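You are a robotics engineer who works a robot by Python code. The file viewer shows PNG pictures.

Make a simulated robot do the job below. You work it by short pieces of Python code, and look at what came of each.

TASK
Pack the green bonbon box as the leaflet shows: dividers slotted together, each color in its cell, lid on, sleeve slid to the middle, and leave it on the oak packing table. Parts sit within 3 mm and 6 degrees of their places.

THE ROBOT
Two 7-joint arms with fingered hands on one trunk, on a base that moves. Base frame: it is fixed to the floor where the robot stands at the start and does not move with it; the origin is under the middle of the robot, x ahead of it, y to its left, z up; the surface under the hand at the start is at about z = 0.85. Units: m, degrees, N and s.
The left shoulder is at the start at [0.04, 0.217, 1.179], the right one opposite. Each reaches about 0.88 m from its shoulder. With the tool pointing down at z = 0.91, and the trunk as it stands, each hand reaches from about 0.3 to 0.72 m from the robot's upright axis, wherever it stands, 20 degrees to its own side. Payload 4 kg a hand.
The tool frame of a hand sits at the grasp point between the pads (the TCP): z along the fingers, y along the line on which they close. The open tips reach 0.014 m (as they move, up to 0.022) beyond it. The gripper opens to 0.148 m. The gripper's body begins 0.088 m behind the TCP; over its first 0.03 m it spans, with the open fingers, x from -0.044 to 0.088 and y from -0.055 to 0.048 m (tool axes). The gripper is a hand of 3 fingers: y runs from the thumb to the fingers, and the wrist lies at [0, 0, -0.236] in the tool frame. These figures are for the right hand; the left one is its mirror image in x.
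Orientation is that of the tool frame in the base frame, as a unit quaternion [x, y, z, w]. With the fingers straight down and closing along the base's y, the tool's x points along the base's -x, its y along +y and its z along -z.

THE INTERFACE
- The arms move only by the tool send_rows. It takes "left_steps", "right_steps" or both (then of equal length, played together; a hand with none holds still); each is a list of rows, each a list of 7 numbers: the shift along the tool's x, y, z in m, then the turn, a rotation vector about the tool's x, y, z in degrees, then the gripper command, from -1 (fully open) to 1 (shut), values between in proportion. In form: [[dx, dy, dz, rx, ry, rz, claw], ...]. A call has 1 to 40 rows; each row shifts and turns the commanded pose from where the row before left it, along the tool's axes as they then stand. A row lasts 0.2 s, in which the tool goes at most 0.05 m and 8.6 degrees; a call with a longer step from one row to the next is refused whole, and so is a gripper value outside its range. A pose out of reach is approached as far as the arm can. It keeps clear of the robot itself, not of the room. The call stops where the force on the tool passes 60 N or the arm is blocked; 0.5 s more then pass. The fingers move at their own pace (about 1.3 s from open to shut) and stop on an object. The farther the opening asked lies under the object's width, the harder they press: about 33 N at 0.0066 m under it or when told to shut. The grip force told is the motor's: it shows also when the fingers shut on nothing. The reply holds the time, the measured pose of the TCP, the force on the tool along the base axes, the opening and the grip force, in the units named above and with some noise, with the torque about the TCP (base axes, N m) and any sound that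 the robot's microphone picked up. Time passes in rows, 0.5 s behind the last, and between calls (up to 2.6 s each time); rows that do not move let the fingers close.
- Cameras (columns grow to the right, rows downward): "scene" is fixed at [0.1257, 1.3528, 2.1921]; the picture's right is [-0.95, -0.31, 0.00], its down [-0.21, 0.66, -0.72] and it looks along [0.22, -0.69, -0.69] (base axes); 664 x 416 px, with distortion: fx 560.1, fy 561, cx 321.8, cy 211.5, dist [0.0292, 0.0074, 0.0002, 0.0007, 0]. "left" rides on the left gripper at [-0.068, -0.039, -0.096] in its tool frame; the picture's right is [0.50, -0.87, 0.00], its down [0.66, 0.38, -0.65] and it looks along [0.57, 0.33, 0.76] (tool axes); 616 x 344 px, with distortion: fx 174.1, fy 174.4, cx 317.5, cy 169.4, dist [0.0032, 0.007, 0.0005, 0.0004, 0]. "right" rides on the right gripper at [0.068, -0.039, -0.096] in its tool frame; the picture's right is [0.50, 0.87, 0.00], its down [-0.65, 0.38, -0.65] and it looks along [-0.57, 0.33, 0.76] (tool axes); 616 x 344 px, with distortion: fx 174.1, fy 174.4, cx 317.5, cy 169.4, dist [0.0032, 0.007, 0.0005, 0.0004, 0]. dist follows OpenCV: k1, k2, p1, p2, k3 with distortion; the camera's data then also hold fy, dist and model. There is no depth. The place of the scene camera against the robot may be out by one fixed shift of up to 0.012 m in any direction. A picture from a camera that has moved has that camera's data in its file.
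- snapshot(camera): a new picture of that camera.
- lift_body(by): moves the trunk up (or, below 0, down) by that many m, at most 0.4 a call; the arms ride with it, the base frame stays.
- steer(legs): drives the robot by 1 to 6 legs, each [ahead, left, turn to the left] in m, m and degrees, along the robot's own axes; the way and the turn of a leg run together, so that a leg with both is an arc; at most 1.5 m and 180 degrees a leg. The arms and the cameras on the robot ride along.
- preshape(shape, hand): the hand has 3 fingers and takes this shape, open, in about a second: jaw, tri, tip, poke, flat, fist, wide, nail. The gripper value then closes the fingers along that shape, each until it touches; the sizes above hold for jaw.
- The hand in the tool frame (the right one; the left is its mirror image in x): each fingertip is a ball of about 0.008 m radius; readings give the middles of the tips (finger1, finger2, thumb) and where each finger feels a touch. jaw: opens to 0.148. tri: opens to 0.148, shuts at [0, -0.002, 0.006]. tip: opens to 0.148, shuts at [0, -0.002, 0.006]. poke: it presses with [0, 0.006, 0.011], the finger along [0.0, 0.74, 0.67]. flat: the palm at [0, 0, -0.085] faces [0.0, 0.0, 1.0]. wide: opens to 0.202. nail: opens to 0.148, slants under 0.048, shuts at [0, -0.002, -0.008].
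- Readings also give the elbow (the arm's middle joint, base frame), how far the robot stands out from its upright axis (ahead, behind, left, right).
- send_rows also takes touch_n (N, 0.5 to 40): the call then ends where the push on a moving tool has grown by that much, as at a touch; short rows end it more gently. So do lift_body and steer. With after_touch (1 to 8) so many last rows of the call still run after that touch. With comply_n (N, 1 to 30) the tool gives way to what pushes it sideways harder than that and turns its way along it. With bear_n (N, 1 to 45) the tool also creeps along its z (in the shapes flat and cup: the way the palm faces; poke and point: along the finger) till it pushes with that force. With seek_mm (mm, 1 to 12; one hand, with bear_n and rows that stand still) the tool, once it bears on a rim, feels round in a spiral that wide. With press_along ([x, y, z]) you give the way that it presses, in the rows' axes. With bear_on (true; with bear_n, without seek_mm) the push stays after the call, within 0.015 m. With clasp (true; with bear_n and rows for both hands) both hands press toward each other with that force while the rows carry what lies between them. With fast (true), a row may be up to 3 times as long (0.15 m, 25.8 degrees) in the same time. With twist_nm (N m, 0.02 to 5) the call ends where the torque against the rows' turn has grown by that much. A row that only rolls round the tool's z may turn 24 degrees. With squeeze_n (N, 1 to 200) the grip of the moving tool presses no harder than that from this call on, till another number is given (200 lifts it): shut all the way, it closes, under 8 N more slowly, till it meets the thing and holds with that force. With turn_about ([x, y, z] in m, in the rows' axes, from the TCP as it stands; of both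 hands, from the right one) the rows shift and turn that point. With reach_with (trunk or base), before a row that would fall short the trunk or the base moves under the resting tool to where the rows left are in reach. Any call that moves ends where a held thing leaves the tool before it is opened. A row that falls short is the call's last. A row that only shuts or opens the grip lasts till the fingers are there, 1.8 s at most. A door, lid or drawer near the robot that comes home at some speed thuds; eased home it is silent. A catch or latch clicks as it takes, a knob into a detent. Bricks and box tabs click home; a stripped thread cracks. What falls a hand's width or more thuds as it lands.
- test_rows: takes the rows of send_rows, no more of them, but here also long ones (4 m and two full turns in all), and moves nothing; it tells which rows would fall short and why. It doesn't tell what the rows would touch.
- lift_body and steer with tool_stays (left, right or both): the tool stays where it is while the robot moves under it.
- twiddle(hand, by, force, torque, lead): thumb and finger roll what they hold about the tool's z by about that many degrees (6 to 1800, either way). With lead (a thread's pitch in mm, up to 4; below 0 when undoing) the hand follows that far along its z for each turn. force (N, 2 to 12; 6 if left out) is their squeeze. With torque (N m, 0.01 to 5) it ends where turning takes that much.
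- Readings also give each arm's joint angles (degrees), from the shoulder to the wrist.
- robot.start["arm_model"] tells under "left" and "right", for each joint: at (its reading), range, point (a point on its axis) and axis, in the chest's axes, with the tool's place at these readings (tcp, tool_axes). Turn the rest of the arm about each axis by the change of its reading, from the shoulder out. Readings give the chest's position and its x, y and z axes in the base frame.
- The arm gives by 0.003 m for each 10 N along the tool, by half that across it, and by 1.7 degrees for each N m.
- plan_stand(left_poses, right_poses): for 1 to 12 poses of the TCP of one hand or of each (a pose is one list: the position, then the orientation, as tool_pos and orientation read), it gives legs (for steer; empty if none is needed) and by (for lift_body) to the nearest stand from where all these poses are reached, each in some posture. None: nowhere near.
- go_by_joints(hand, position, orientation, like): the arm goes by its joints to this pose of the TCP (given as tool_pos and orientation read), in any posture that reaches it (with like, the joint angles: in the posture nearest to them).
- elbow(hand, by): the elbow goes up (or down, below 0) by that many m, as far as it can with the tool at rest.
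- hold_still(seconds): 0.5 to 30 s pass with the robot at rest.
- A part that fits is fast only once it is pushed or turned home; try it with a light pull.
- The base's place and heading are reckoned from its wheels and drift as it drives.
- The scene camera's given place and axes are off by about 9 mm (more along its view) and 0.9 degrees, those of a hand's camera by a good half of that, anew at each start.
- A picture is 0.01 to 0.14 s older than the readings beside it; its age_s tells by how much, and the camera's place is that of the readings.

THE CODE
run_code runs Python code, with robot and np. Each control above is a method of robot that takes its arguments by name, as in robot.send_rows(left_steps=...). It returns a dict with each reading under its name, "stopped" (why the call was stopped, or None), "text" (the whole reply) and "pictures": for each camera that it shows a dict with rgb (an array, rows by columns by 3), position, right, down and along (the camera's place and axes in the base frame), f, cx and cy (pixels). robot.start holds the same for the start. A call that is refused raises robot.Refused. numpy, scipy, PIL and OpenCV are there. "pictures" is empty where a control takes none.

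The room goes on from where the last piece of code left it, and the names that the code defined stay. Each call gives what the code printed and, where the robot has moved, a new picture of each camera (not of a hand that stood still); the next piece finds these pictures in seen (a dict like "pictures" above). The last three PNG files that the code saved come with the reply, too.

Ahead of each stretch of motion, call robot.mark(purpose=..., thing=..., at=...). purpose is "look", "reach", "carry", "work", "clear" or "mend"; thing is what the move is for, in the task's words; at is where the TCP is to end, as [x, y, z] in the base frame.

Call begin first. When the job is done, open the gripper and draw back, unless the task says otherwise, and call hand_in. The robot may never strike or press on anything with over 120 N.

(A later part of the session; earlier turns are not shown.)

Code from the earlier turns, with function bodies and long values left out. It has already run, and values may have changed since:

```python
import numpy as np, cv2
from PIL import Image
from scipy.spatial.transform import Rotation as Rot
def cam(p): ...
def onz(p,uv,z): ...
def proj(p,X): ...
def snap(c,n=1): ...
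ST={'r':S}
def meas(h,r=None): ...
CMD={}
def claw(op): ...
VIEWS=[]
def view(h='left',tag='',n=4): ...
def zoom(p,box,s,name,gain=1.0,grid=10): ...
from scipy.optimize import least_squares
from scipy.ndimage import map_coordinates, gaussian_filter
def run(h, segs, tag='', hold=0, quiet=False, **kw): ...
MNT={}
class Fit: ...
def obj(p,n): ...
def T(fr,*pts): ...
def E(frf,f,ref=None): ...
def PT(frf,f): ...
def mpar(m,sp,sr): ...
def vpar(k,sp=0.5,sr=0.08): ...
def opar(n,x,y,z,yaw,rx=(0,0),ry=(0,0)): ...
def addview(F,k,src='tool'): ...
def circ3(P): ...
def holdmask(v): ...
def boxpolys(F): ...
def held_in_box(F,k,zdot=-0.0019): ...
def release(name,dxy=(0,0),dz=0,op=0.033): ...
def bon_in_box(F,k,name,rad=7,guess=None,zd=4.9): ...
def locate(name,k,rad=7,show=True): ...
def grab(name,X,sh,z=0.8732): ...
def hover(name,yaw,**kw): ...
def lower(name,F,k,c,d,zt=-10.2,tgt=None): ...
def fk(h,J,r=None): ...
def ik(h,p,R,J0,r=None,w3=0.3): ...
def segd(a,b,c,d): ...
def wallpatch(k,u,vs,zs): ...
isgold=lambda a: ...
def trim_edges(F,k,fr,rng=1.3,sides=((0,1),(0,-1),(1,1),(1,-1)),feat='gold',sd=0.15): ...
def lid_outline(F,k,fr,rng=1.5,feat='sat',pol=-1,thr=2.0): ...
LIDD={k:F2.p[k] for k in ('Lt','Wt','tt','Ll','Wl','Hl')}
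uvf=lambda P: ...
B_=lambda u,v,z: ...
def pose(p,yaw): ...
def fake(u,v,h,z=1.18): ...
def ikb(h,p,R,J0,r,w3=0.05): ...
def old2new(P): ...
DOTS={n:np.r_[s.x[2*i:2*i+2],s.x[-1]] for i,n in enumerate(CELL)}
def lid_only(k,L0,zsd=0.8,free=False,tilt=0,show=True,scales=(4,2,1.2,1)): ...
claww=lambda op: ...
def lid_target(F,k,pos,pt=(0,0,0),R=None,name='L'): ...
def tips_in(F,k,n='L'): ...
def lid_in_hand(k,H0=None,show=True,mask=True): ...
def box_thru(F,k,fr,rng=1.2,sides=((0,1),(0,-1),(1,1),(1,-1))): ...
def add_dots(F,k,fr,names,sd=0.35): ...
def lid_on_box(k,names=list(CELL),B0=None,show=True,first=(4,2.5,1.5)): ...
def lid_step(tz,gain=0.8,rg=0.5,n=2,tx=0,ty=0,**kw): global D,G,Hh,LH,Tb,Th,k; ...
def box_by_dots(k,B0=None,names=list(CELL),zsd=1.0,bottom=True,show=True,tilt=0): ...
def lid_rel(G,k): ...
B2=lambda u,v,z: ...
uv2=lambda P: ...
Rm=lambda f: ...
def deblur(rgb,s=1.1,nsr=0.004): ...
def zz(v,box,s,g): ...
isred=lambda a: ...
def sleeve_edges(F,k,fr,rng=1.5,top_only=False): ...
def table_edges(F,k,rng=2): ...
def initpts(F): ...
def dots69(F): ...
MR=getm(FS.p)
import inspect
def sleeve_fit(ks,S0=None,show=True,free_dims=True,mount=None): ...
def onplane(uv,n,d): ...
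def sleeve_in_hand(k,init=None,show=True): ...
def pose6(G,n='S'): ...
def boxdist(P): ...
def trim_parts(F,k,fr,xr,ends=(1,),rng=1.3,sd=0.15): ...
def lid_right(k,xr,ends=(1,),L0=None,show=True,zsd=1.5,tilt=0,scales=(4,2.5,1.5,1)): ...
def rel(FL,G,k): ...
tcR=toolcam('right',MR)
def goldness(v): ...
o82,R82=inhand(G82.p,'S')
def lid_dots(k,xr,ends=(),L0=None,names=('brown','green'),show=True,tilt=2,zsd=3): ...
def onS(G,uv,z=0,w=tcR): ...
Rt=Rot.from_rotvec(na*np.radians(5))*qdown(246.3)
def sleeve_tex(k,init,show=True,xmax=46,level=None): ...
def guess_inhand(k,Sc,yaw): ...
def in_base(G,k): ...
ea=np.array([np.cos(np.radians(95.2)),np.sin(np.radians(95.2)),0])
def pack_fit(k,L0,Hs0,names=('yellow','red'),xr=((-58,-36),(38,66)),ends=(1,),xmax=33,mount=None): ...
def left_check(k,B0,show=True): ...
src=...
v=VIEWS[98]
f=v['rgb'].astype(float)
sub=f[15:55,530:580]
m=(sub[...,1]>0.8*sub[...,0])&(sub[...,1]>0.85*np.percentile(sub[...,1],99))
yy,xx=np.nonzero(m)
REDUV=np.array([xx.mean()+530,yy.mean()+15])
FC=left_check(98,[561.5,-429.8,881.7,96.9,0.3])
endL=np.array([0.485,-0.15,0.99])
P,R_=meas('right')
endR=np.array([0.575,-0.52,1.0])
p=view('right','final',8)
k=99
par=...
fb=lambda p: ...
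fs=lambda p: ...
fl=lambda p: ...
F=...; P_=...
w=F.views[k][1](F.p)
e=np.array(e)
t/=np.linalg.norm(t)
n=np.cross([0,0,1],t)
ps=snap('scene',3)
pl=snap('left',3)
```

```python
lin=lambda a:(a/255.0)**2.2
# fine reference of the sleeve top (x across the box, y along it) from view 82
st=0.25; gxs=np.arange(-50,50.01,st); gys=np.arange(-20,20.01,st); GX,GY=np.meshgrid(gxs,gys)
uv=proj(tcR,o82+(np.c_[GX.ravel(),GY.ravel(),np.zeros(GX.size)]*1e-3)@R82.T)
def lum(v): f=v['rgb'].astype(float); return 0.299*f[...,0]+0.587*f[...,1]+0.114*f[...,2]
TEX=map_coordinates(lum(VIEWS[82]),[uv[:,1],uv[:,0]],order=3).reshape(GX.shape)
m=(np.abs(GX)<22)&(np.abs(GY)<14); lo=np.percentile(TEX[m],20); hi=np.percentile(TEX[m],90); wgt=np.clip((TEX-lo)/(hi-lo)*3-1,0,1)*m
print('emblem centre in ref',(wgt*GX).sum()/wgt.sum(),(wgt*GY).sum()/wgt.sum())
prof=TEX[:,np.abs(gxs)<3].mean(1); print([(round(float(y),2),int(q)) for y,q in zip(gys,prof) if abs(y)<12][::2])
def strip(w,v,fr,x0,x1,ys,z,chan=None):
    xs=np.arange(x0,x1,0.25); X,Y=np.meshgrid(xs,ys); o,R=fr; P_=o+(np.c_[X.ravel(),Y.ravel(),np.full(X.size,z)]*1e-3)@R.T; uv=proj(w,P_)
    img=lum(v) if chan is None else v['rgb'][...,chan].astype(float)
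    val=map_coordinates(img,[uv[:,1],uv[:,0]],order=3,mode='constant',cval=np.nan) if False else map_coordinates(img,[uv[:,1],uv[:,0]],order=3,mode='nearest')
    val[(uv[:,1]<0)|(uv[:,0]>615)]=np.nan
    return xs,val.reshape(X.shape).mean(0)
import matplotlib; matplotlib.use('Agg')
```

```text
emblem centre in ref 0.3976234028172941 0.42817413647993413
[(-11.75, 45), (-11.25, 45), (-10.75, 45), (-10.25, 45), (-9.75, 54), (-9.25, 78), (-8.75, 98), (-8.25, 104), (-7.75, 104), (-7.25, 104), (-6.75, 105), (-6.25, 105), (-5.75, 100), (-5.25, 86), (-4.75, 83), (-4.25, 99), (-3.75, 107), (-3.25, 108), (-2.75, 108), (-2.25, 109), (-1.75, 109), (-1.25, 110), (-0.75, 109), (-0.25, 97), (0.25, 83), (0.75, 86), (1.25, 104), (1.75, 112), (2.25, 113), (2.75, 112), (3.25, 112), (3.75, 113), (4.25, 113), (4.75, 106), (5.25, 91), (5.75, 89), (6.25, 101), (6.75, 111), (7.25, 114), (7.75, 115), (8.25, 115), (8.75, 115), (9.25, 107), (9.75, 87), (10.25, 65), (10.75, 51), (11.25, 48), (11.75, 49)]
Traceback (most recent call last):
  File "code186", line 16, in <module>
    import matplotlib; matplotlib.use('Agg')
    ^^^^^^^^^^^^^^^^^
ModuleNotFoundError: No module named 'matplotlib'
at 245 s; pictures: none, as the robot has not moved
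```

```python
def boxfit_right(k,B0,names,xr,ends=(1,)):
    par={**mpar(MR,0,0),**opar('B',(B0[0],10),(B0[1],10),(B0[2],3),B0[3],(0,0.3),(0,0.3)),**vpar(k,0,0),**{a:(y,0) for a,y in LIDD.items()},'lx':(1.2,0.6),'ly':(0,1),'lyaw':(0,0.7)}
    par['v%sb'%k]=(-0.3,0); par['tt']=(3.2,0.2); P_=None
    for it in range(2):
        F=Fit(par)
        if P_: F.p.update(P_)
        addview(F,k); add_dots(F,k,fb,names,sd=0.2); trim_parts(F,k,fl,xr,ends)
        F.solve(scales=(3,2) if it==0 else (1.3,1),show=bool(it)); P_=F.p
    return F
F99=boxfit_right(99,[566.3,-432.6,880.7,96.25],['brown','green'],[(30,66)])
F97=boxfit_right(97,[567.0,-433.5,880.7,96.4],['yellow','red','brown','green'],[(-62,-30),(44,66)],ends=())
def plot(curves,name,x0,x1):
    Wd,Hh=1800,700; im=np.full((Hh,Wd,3),255,np.uint8); sx=Wd/(x1-x0)
    for x in range(int(x0),int(x1)+1):
        X=int((x-x0)*sx); cv2.line(im,(X,0),(X,Hh),(225,225,225) if x%5 else (150,150,150),1)
        if x%5==0: cv2.putText(im,str(x),(X+2,14),0,0.5,(0,0,0),1)
    for xs,v,col in curves:
        ok=np.isfinite(v); pts=np.c_[(xs[ok]-x0)*sx,Hh-v[ok]*3.2]; cv2.polylines(im,[np.int32(pts*8)],False,col,1,cv2.LINE_AA,3)
    Image.fromarray(im).save(name)
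cur=[(gys,prof,(0,0,0))]
for F_,k,col in ((F97,97,(255,0,0)),(F99,99,(0,0,255))):
    w=F_.views[k][1](F_.p); fr=fb(F_.p); print(k,'camera in box',(fr[1].T@(cam(w)[0]-fr[0])*1000).round(1))
    xs,v=strip(w,VIEWS[k],fr,-30,30,np.arange(-3,3.1,0.5),-7.4); cur.append((xs,v,col))
    xs,v=strip(w,VIEWS[k],fr,-30,30,np.r_[np.arange(-13,-5,0.5),np.arange(5,13,0.5)],-7.4,0); cur.append((xs,v,tuple(int(c*0.5+110) for c in col)))
plot(cur,'a.png',-30,30)
```

```text
cost 2.9 Bx=566.21(0.29)  By=-432.56(0.14)  Bz=880.57(0.33)  Byaw=96.30(0.28)  Brx=0.00(0.29)  Bry=-0.01(0.29)  tt=3.54(0.09)  lx=0.79(0.15)  ly=0.31(0.29)  lyaw=-0.04(0.30)
cost 14.8 Bx=567.13(0.19)  By=-433.46(0.07)  Bz=881.24(0.09)  Byaw=96.49(0.14)  Brx=-0.31(0.54)  Bry=-0.40(0.10)  tt=3.18(0.05)  lx=1.20(0.60)  ly=0.32(0.19)  lyaw=0.01(0.14)
97 camera in box [ -62.9   -5.  -114.1]
99 camera in box [   2.    -1.6 -202.5]
at 245 s; pictures: a.png
```

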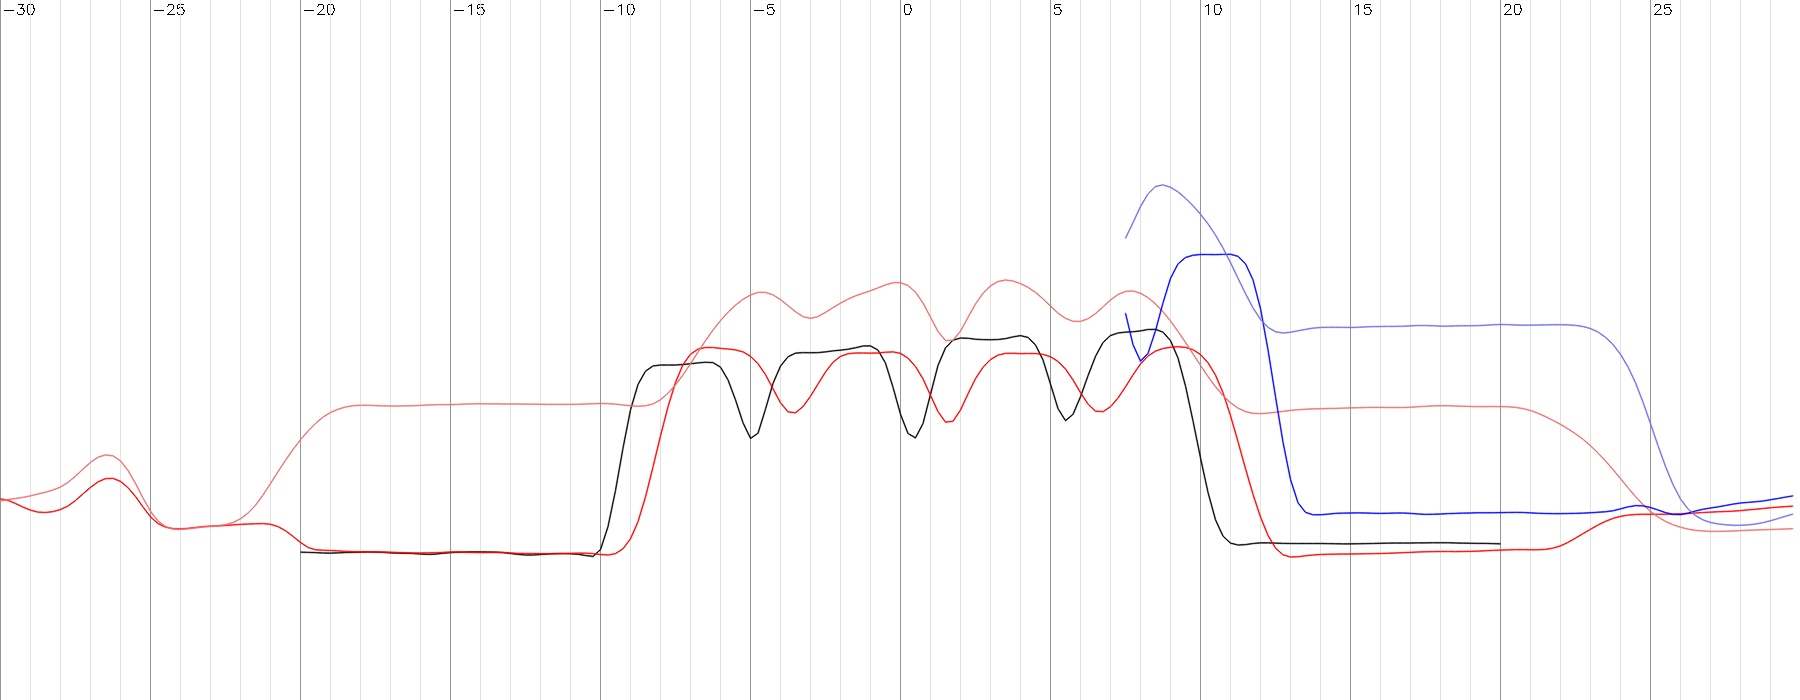

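```python
pl=view('left','left, clear',6); kl=len(VIEWS)-1; print(kl)
def left_box(k,B0,segs,red):
    par={**mpar(MNT['tool'],0,0),**opar('B',(B0[0],5),(B0[1],5),(B0[2],0.7),B0[3],(0,0.2),(0,0.2)),**{a:(y,0) for a,y in LIDD.items()},**vpar(k,0,0),'lx':(1.2,1),'ly':(0.3,0.7),'lyaw':(0,0.3)}
    par['tt']=(3.25,0.1); par['v%sa'%k]=(0,0.15); par['v%sb'%k]=(0,0.15); P_=None
    for it in range(2):
        F=Fit(par)
        if P_: F.p.update(P_)
        addview(F,k)
        for inner in (0,1):
            F.edges.append((k,E(fl,lambda p,inner=inner:((-(p['Lt']/2+(0.5-inner)*p['tt']),segs[0][0],0),(-(p['Lt']/2+(0.5-inner)*p['tt']),segs[0][1],0)),(-1 if not inner else 1,0,0) if False else ((1,0,0) if not inner else (-1,0,0))),dict(feat='gold',pol=1,rng=1.5,thr=5,sd=0.2)))
            F.edges.append((k,E(fl,lambda p,inner=inner:((segs[1][0],p['Wt']/2+(0.5-inner)*p['tt'],0),(segs[1][1],p['Wt']/2+(0.5-inner)*p['tt'],0)),(0,1 if inner else -1,0)),dict(feat='gold',pol=1,rng=1.2,thr=5,sd=0.3)))
        for a,b in segs[2]: F.edges.append((k,E(fb,lambda p,a=a,b=b:((-71.22,a,31.1),(-71.22,b,31.1)),(0,0,-1)),dict(feat='R',pol=-1,rng=1.5,sd=0.3)))
        F.edges.append((k,E(fb,lambda p:((-71.22,48.95,31.1),(-71.22,48.95,18)),(1,-1,0)),dict(feat='R',pol=-1,rng=1.5,sd=0.3)))
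        F.points.append((k,PT(fb,lambda p:DOTS['red']),np.array(red),0.5))
        F.solve(scales=(3,2) if it==0 else (1.3,1),show=bool(it)); P_=F.p
    F.report(); return F
F100=left_box(100,[562.5,-429.5,881.5,96.8],[(-40,5),(36,62),[(-38,46)]],(568.3,29.0))
F100.draw(100,(456,0,616,130),10,'b.png',gain=1.4)
F98=left_box(98,[563.5,-429.0,881.5,96.8],[(-47,-9),(-31,-21),[(-35,0),(28,46)]],REDUV)
for z in (-7.4,-5.1):
    cur=[(gys-0.43,prof,(0,0,0))]
    for F_,k,col,ys in ((F97,97,(255,0,0),np.arange(-3,3.1,0.5)),(F99,99,(0,0,255),np.arange(-3,3.1,0.5)),(F98,98,(0,160,0),np.arange(8,11.1,0.5)),(F100,100,(200,0,200),np.arange(0,4.1,0.5))):
        w=F_.views[k][1](F_.p); fr=fb(F_.p)
        if z<-6: print(k,'camera in box',(fr[1].T@(cam(w)[0]-fr[0])*1000).round(1))
        xs,v=strip(w,VIEWS[k],fr,-30,30,ys,z); cur.append((xs,v,col))
    plot(cur,'p%d.png'%-z,-30,30)
```

```text
100
cost 1.9 Bx=561.52(0.68)  By=-432.07(1.17)  Bz=881.56(0.63)  Byaw=96.68(0.39)  Brx=-0.02(0.19)  Bry=0.00(0.19)  tt=3.27(0.09)  v100a=0.02(0.14)  v100b=-0.01(0.15)  lx=1.26(0.33)  ly=0.40(0.58)  lyaw=0.05(0.30)
[0:100 n29 0.03/0.08] [1:100 n9 0.02/0.08] [2:100 n30 0.06/0.24] [3:100 n8 0.02/0.06] [4:100 n40 -0.08/0.09] [5:100 n3 0.05/0.04]
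points [[0.2, 0.4]]
cost 5.1 Bx=564.18(0.32)  By=-428.52(0.49)  Bz=882.86(0.57)  Byaw=96.85(0.28)  Brx=-0.00(0.19)  Bry=-0.02(0.20)  tt=3.23(0.07)  v98a=0.05(0.17)  v98b=-0.01(0.15)  lx=1.21(0.24)  ly=1.09(0.39)  lyaw=-0.03(0.25)
[0:98 n47 -0.01/0.17] [1:98 n3 -0.27/0.51] [2:98 n47 -0.00/0.05] [3:98 n6 -0.04/0.12] [4:98 n31 0.01/0.31] [5:98 n8 -0.03/0.06] [6:98 n4 -0.02/0.07]
points [[-0.2, -0.1]]
97 camera in box [ -62.9   -5.  -114.1]
99 camera in box [   2.    -1.6 -202.5]
98 camera in box [-157.   -33.1  -99.5]
100 camera in box [-288.5  -36.8 -214.4]
at 245 s; pictures: b.png, p7.png, p5.png
```

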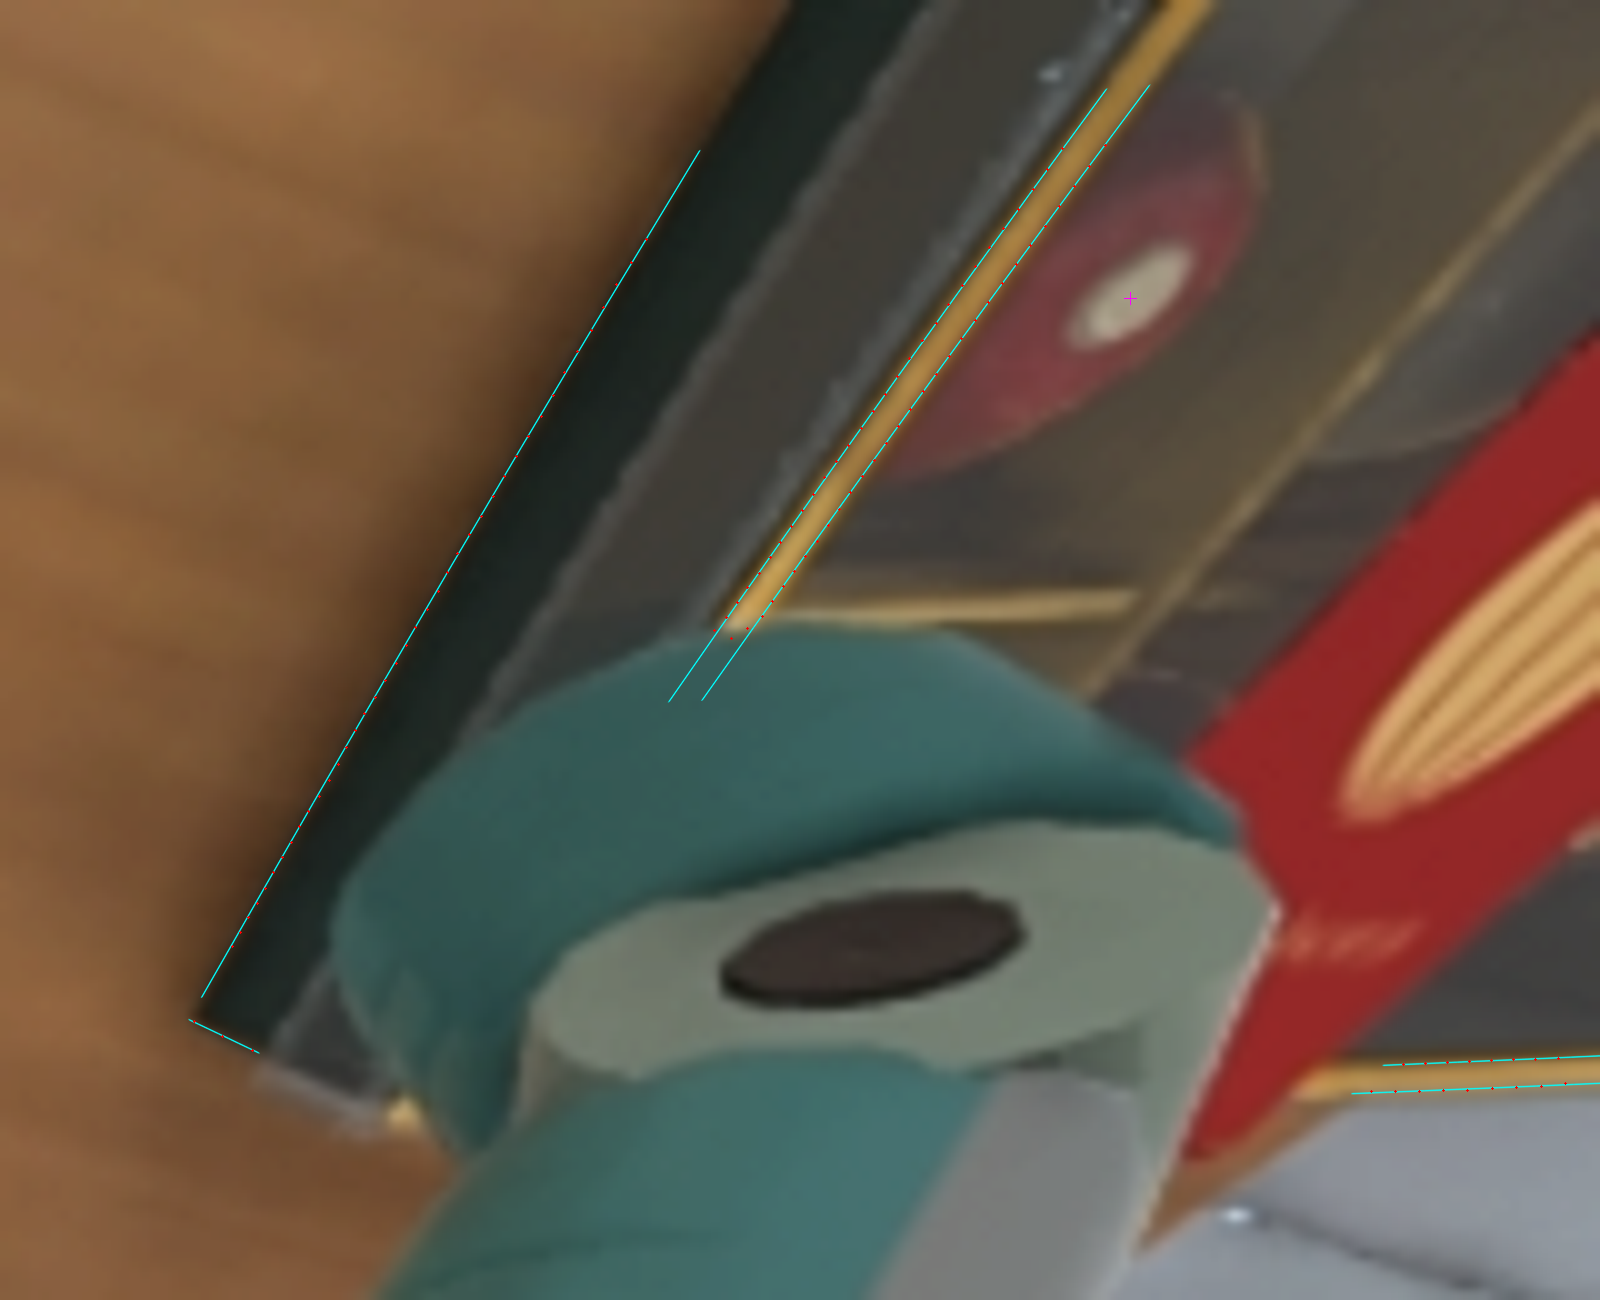

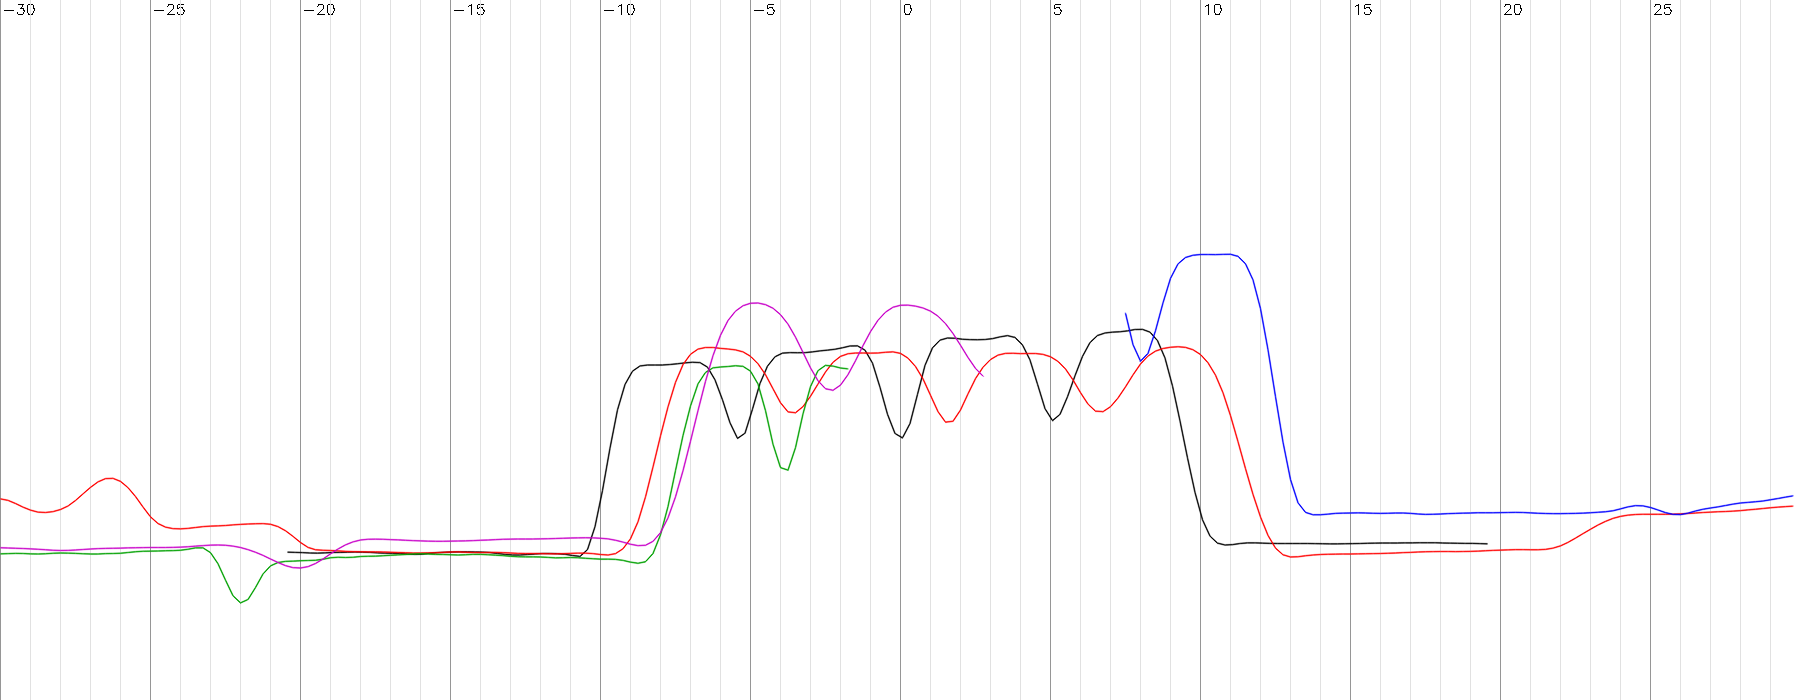

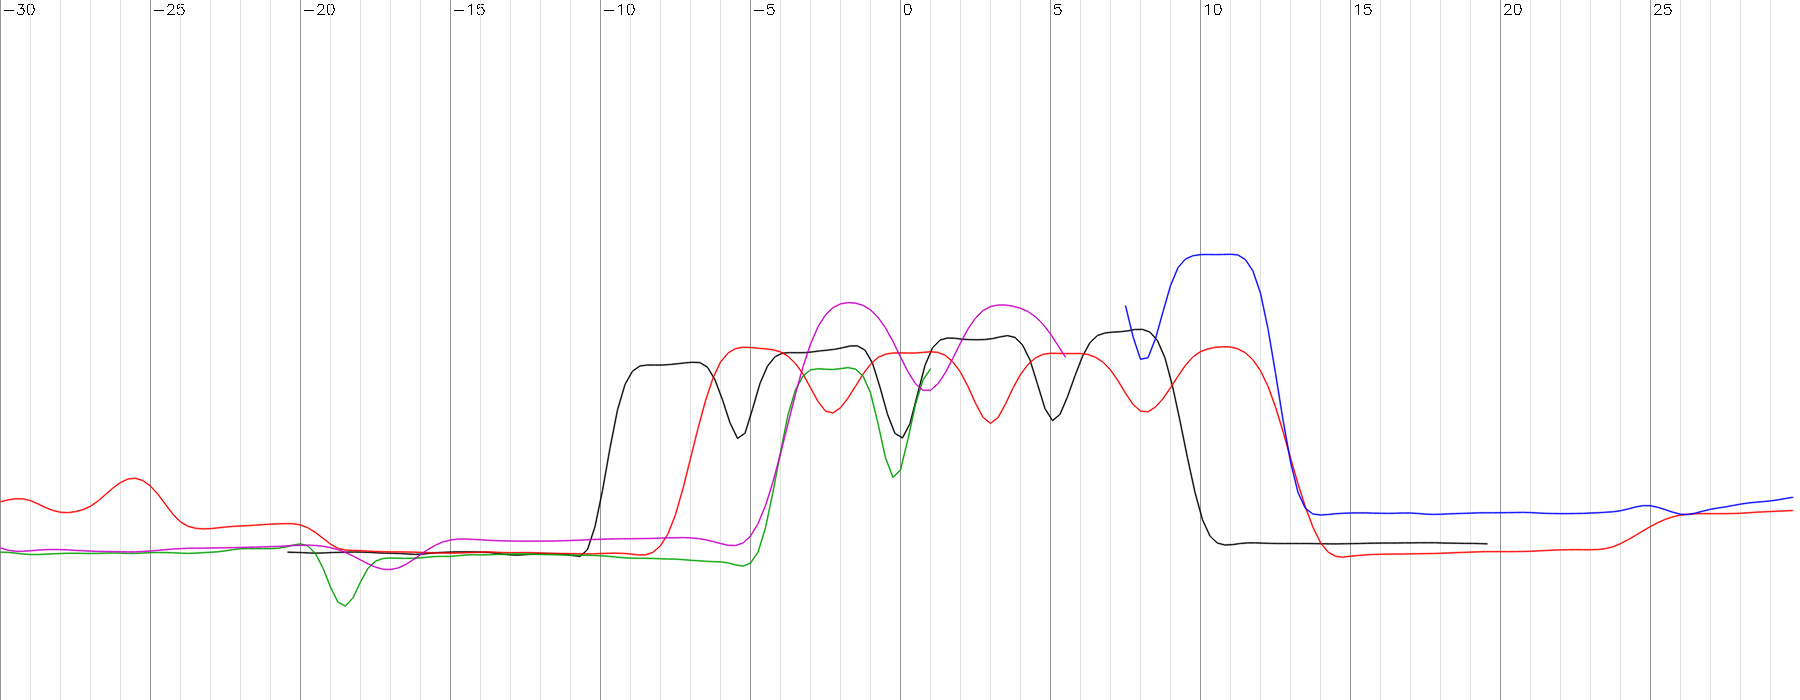

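```python
ea=np.array([np.cos(np.radians(96.3)),np.sin(np.radians(96.3)),0])
Pc=np.array([0.4999,-0.2793,0.8782]); R_=CMD['left'][1]
robot.mark(purpose='mend',thing='bonbon box in the sleeve',at=[float(x) for x in Pc-ea*0.0027])
r=run('left',[([(Pc+ea*0.045+[0,0,0.035],R_,claww(0.158))],dict(n=4,ease=False)),([(Pc+ea*0.016+[0,0,0.006],R_,None)],dict(n=2,ease=False)),([(Pc+ea*0.004,R_,None)],dict(n=2,ease=False))],'back to end')
pl=view('left','left, before nudge',6); kl=len(VIEWS)-1; print(kl)
def reduv(v,box=(525,10,590,60)):
    x0,y0,x1,y1=box; f=v['rgb'].astype(float); sub=f[y0:y1,x0:x1]; m=(sub[...,1]>0.8*sub[...,0])&(sub[...,2]>0.6*sub[...,0])&(sub[...,1]>0.85*np.percentile(sub[...,1],99))
    yy,xx=np.nonzero(m); return np.array([xx.mean()+x0,yy.mean()+y0])
print(reduv(pl),reduv(VIEWS[98]))
F101=left_box(kl,[564.2,-428.5,882.5,96.8],[(-47,-9),(-31,-21),[(-35,0),(28,46)]],reduv(pl))
tips_in(F101,kl,'B'); tips_in(F98,98,'B')
F101.draw(kl,(400,0,616,200),6,'a.png',gain=1.6)
cur=[(gys-0.43,prof,(0,0,0))]
for F_,k,col,ys in ((F98,98,(0,160,0),np.arange(8,11.1,0.5)),(F101,kl,(200,0,200),np.arange(8,11.1,0.5))):
    w=F_.views[k][1](F_.p); fr=fb(F_.p); xs,v=strip(w,VIEWS[k],fr,-30,30,ys,-7.4); cur.append((xs,v,col))
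plot(cur,'p.png',-30,30)
```

```text
back to end rows 8 stopped None pos [ 0.4991 -0.2753  0.8798] yaw 36.11 err mm [-0.4  0.   1.6] eang [ 0.11  0.04 -0.14]
   F [-0.1, -0.3, -0.1] M [0.04, -0.01, 0.0] open 0.1539 grip 0.0 J [83.5, 18.2, -93.3, 117.2, -133.4, 107.6, 16.6]
   tips [[-0.0738, 0.0429, 0.0032], [0.0734, 0.0422, 0.0044], [0.0002, -0.0852, 0.0043]]
101
[551.75324675  40.90909091] [552.42168675  36.6626506 ]
cost 2.6 Bx=562.57(0.33)  By=-429.41(0.46)  Bz=882.35(0.45)  Byaw=97.11(0.27)  Brx=0.02(0.19)  Bry=0.04(0.20)  tt=3.24(0.07)  v101a=0.00(0.14)  v101b=0.01(0.15)  lx=1.19(0.23)  ly=0.84(0.36)  lyaw=-0.03(0.25)
[0:101 n47 0.00/0.18] [1:101 n3 -0.05/0.16] [2:101 n47 0.00/0.07] [3:101 n6 -0.07/0.19] [4:101 n28 0.03/0.19] [5:101 n8 -0.01/0.10] [6:101 n4 -0.09/0.07]
points [[-0.0, -0.1]]
tool origin [-160.8   43.9    2.4] rot [61.    1.08 -0.38]
[[-234.1    0.1    4.3]
 [-162.2  128.5    8.4]
 [ -86.2    2.7    6.4]]
tool origin [-157.2   45.9    5. ] rot [60.95  1.05 -0.11]
[[-231.3    1.3    6.7]
 [-159.8  132.6   10. ]
 [ -82.1    4.5    7.3]]
at 247 s; pictures: scene, left, a.png, p.png
```

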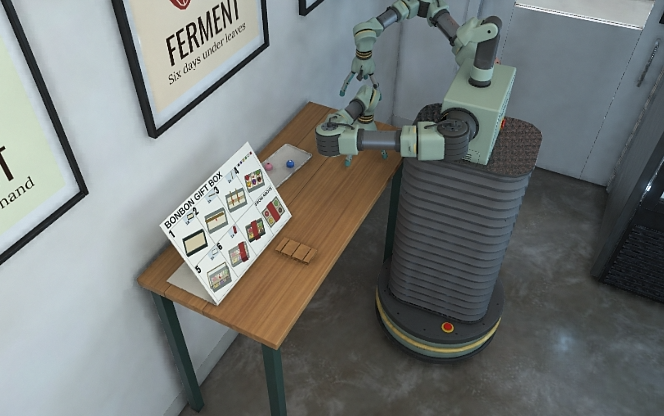

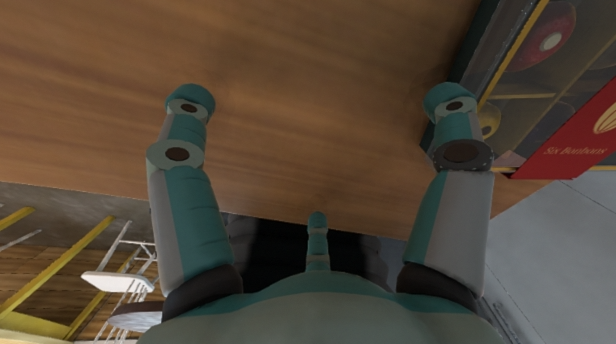

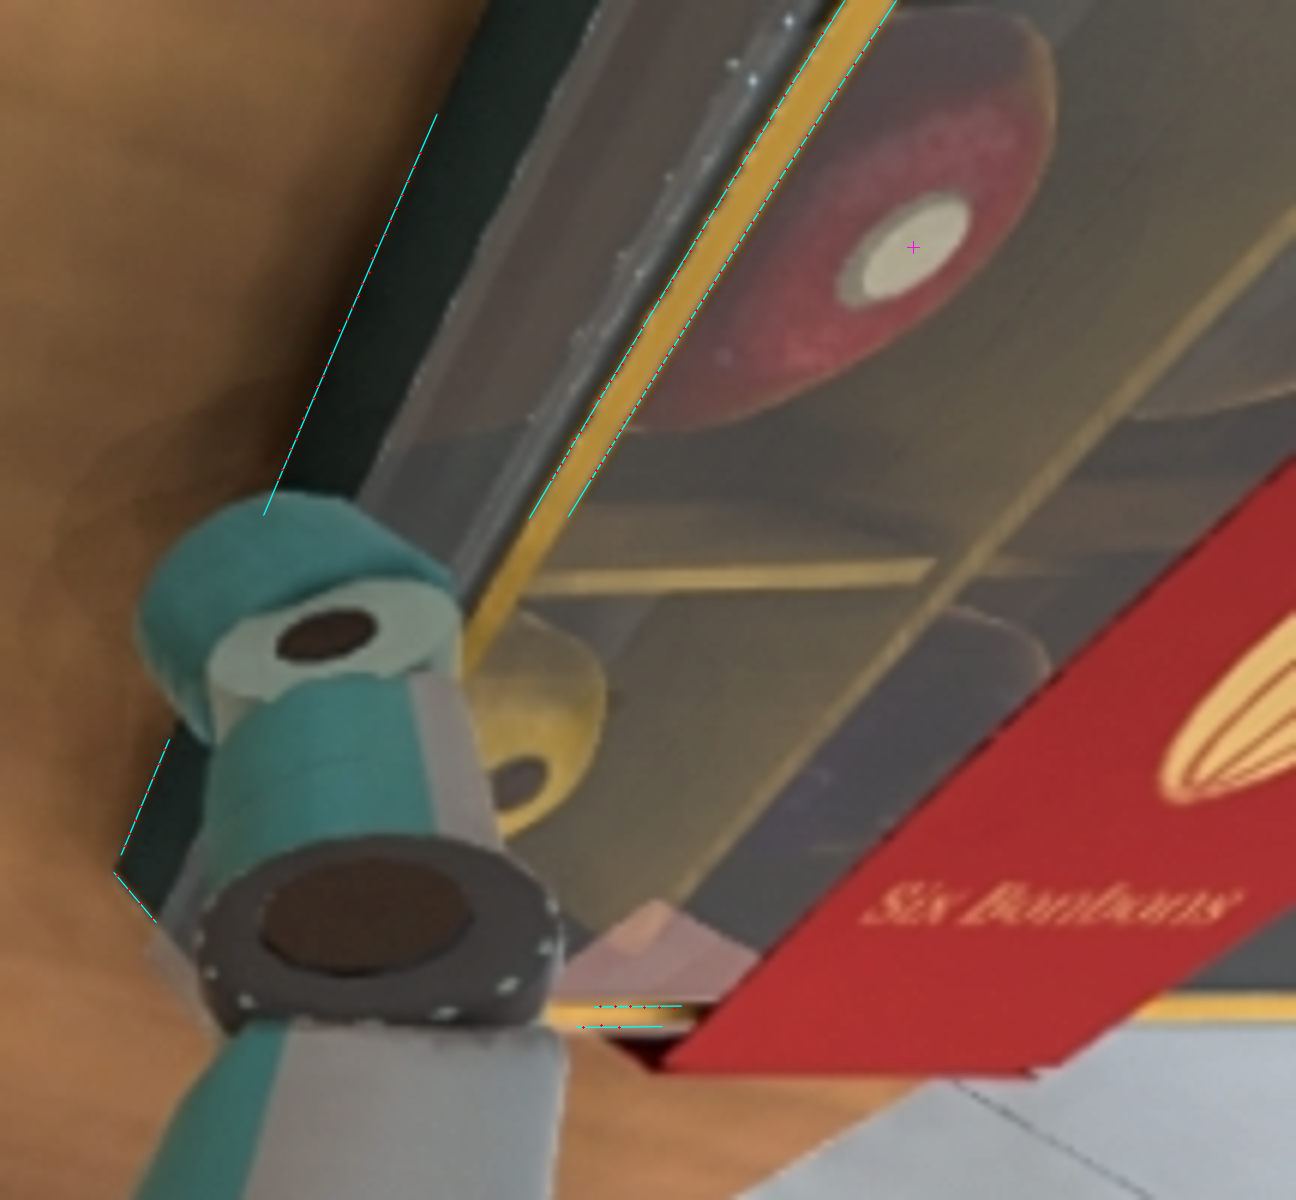

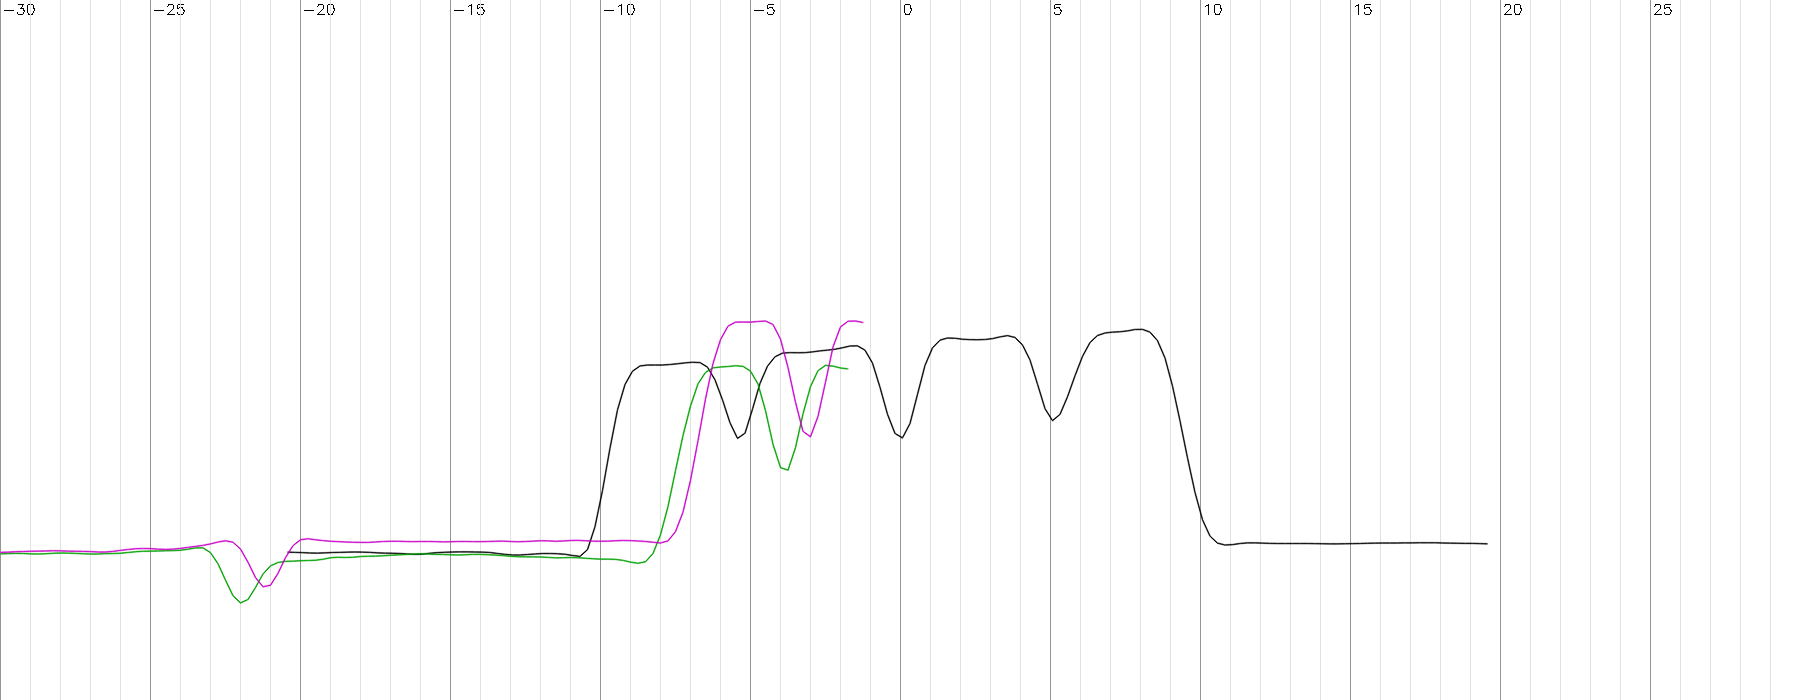

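```python
P,R_=CMD['left']
r=run('left',[([(P-ea*0.0067+[0,0,-0.001],R_,None)],dict(n=5,ease=False))],'nudge',touch_n=6)
def top_measure():
    ST['r']=r
    p=view('right','from above',8); k=len(VIEWS)-1
    F_=boxfit_right(k,[F99.p['Bx'],F99.p['By']-2.5,F99.p['Bz'],F99.p['Byaw']],['brown','green'],[(30,66)])
    cur=[(gys-0.43,prof,(0,0,0))]
    for G_,kk,col in ((F99,99,(0,0,255)),(F_,k,(255,0,0))):
        w=G_.views[kk][1](G_.p); fr=fb(G_.p)
        xs,v=strip(w,VIEWS[kk],fr,-30,30,np.arange(-3,3.1,0.5),-6.6); cur.append((xs,v,col))
        xs,v=strip(w,VIEWS[kk],fr,-30,30,np.r_[np.arange(-13,-5,0.5),np.arange(5,13,0.5)],-6.6,0); cur.append((xs,v,tuple(int(c*0.5+110) for c in col)))
    plot(cur,'p.png',-30,30); F_.draw(k,(230,0,400,115),9,'a.png'); return F_,k
F102,k=top_measure(); print(k)
```

```text
nudge rows 5 stopped None pos [ 0.5003 -0.2813  0.8798] yaw 35.89 err mm [0.1 0.7 2.6] eang [-0.11 -0.03 -0.36]
   F [0.0, 0.0, -0.4] M [-0.05, -0.04, 0.08] open 0.154 grip 0.0 J [83.4, 17.2, -93.4, 116.2, -133.5, 107.4, 16.7]
   tips [[-0.0746, 0.0443, 0.0035], [0.0745, 0.0435, 0.0043], [-0.0001, -0.0872, 0.0027]]
   extra left_touch [None, None, [0.0049, -0.0935, 0.0008]]
cost 3.8 Bx=566.56(0.31)  By=-436.91(0.14)  Bz=880.25(0.33)  Byaw=96.34(0.30)  Brx=-0.02(0.29)  Bry=0.01(0.29)  tt=3.52(0.09)  lx=0.53(0.16)  ly=0.51(0.32)  lyaw=-0.16(0.32)
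102
at 248 s; pictures: scene, left, p.png, a.png
```

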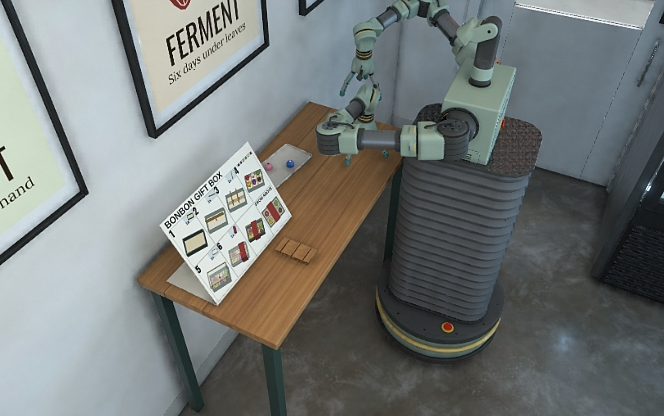

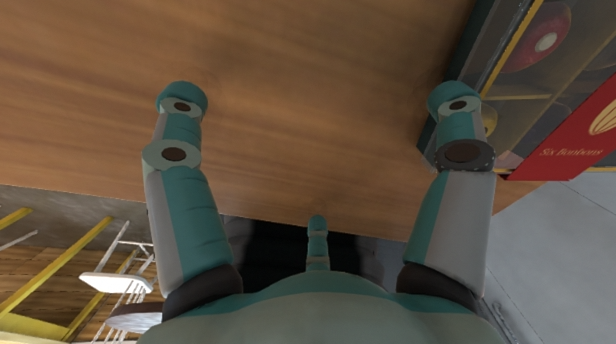

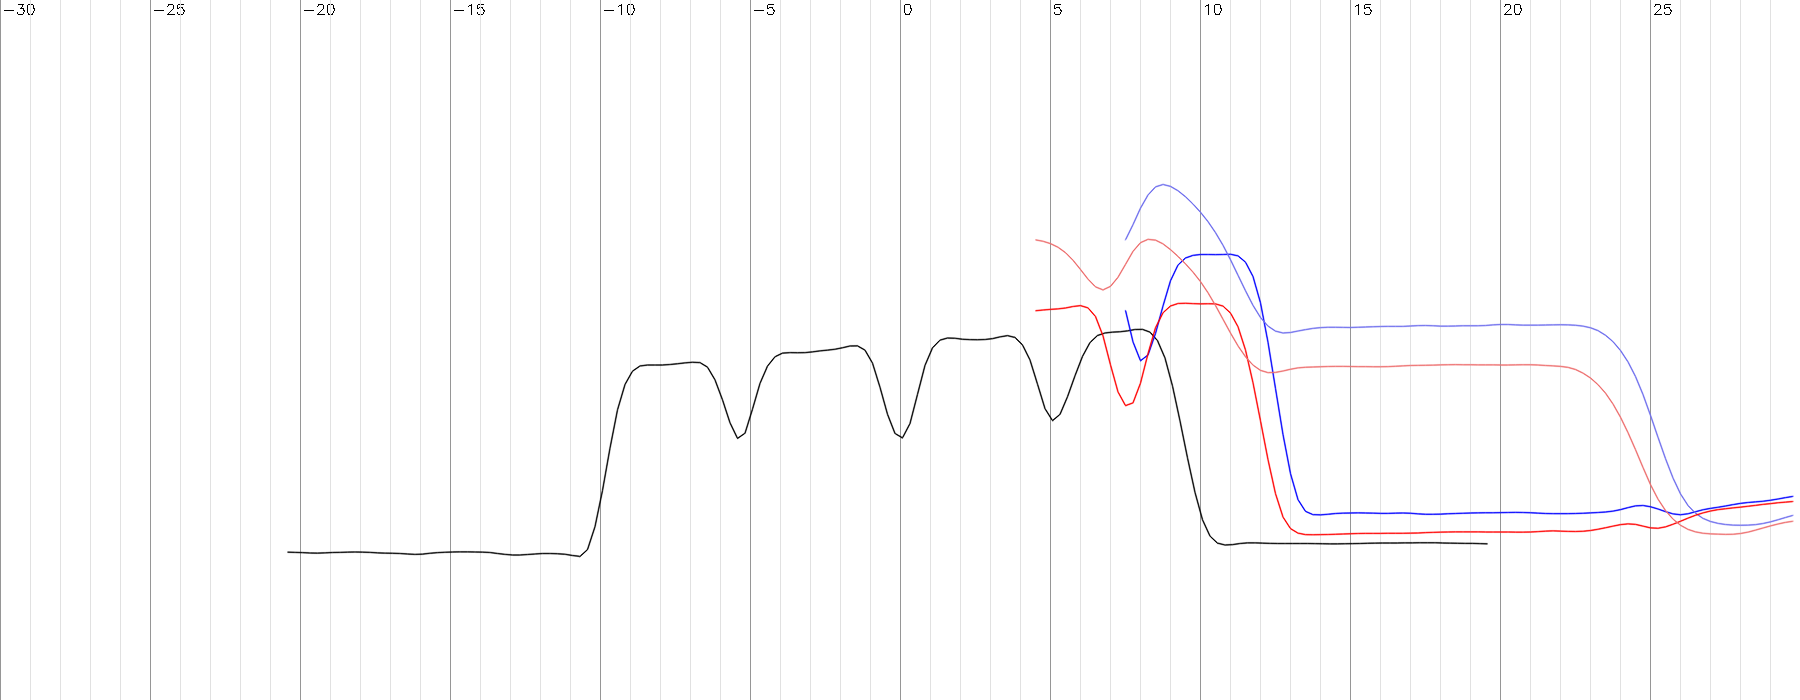

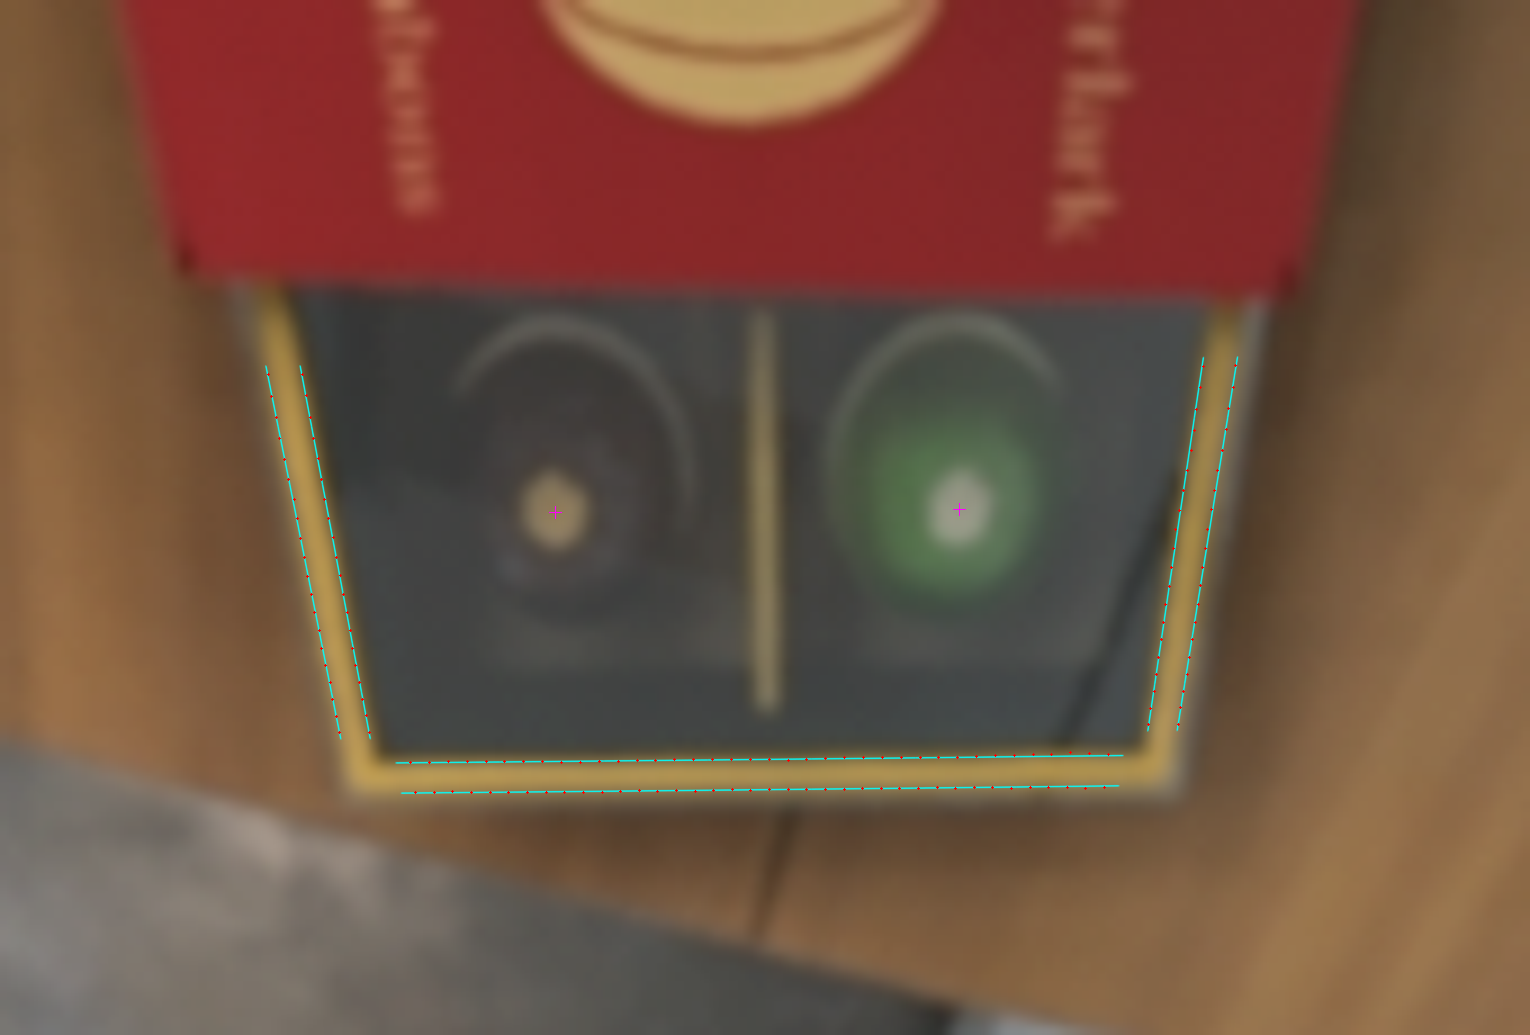

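```python
PR=np.array([0.5700,-0.4605,0.9105])
robot.mark(purpose='mend',thing='sleeve',at=[0.5700,-0.4605,0.907])
r=run('right',[([(PR+[0,-0.004,0.022],Rt,claw(0.086))],dict(n=4,ease=False)),([(PR+[0,0,0.007],Rt,None)],dict(n=1)),([(PR,Rt,None)],dict(n=2,ease=False))],'down to sleeve')
r=run('right',[([(None,None,None)],dict(n=5,ease=False))],'hold down',bear_n=5,bear_on=True)
def press_measure(B0):
    p=view('right','pressing',8); k=len(VIEWS)-1
    F_=boxfit_right(k,B0,['yellow','red','brown','green'],[(-62,-30),(44,66)],ends=())
    w=F_.views[k][1](F_.p); fr=fb(F_.p); xs,v=strip(w,VIEWS[k],fr,-15,15,np.arange(-3,3.1,0.5),-6.6)
    ref=lambda x:np.interp(x,gys-0.43,gaussian_filter(prof,1.5))
    q=least_squares(lambda a:ref((xs-a[0])/a[3])*a[1]+a[2]-v,[2,1,0,1]); print(k,'emblem middle at %.2f mm (scale %.3f)'%(q.x[0],q.x[3])); return F_,k,q.x[0]
Fa,ka,sa=press_measure([567.5,-437.8,881.2,96.5]); Fa.draw(ka,(180,0,430,195),6,'a.png')
```

```text
down to sleeve rows 7 stopped None pos [ 0.568  -0.4611  0.907 ] yaw -113.74 err mm [-2.  -0.6 -3.5] eang [-0.75  0.04 -0.17]
   F [-1.3, -0.2, 5.1] M [0.12, -0.15, 0.0] open 0.0834 grip 0.1 J [103.5, 29.6, -114.8, 107.5, -112.7, 88.9, -112.9]
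   tips [[0.0406, 0.024, 0.0069], [-0.0423, 0.024, 0.006], [0.0003, -0.0508, 0.0064]]
   extra right_touch [[0.0439, 0.0212, 0.0148], None, None]
hold down rows 5 stopped None pos [ 0.5677 -0.4612  0.9074] yaw -113.91 err mm [-2.3 -0.7 -3.1] eang [-0.56  0.16 -0.33]
   F [-1.9, -2.0, 5.0] M [0.15, -0.18, 0.0] open 0.0858 grip 0.0 J [103.5, 29.7, -114.7, 107.3, -112.4, 88.9, -113.1]
   tips [[0.0451, 0.0246, 0.0061], [-0.0445, 0.0253, 0.0062], [0.0003, -0.0508, 0.0064]]
   extra left_mean force [-0.12, 0.24, 0.11]
   extra right_mean force [-0.97, -1.7, 5.48]
   extra right_still pressing with 5
   extra right_touch [[0.0481, 0.0222, 0.0152], None, None]
cost 13.8 Bx=566.79(0.14)  By=-436.94(0.15)  Bz=880.58(0.08)  Byaw=96.76(0.12)  Brx=-0.37(0.53)  Bry=-0.26(0.10)  tt=3.19(0.05)  lx=1.20(0.60)  ly=0.43(0.13)  lyaw=-0.12(0.13)
103 emblem middle at 1.91 mm (scale 1.023)
at 251 s; pictures: scene, right, a.png
```

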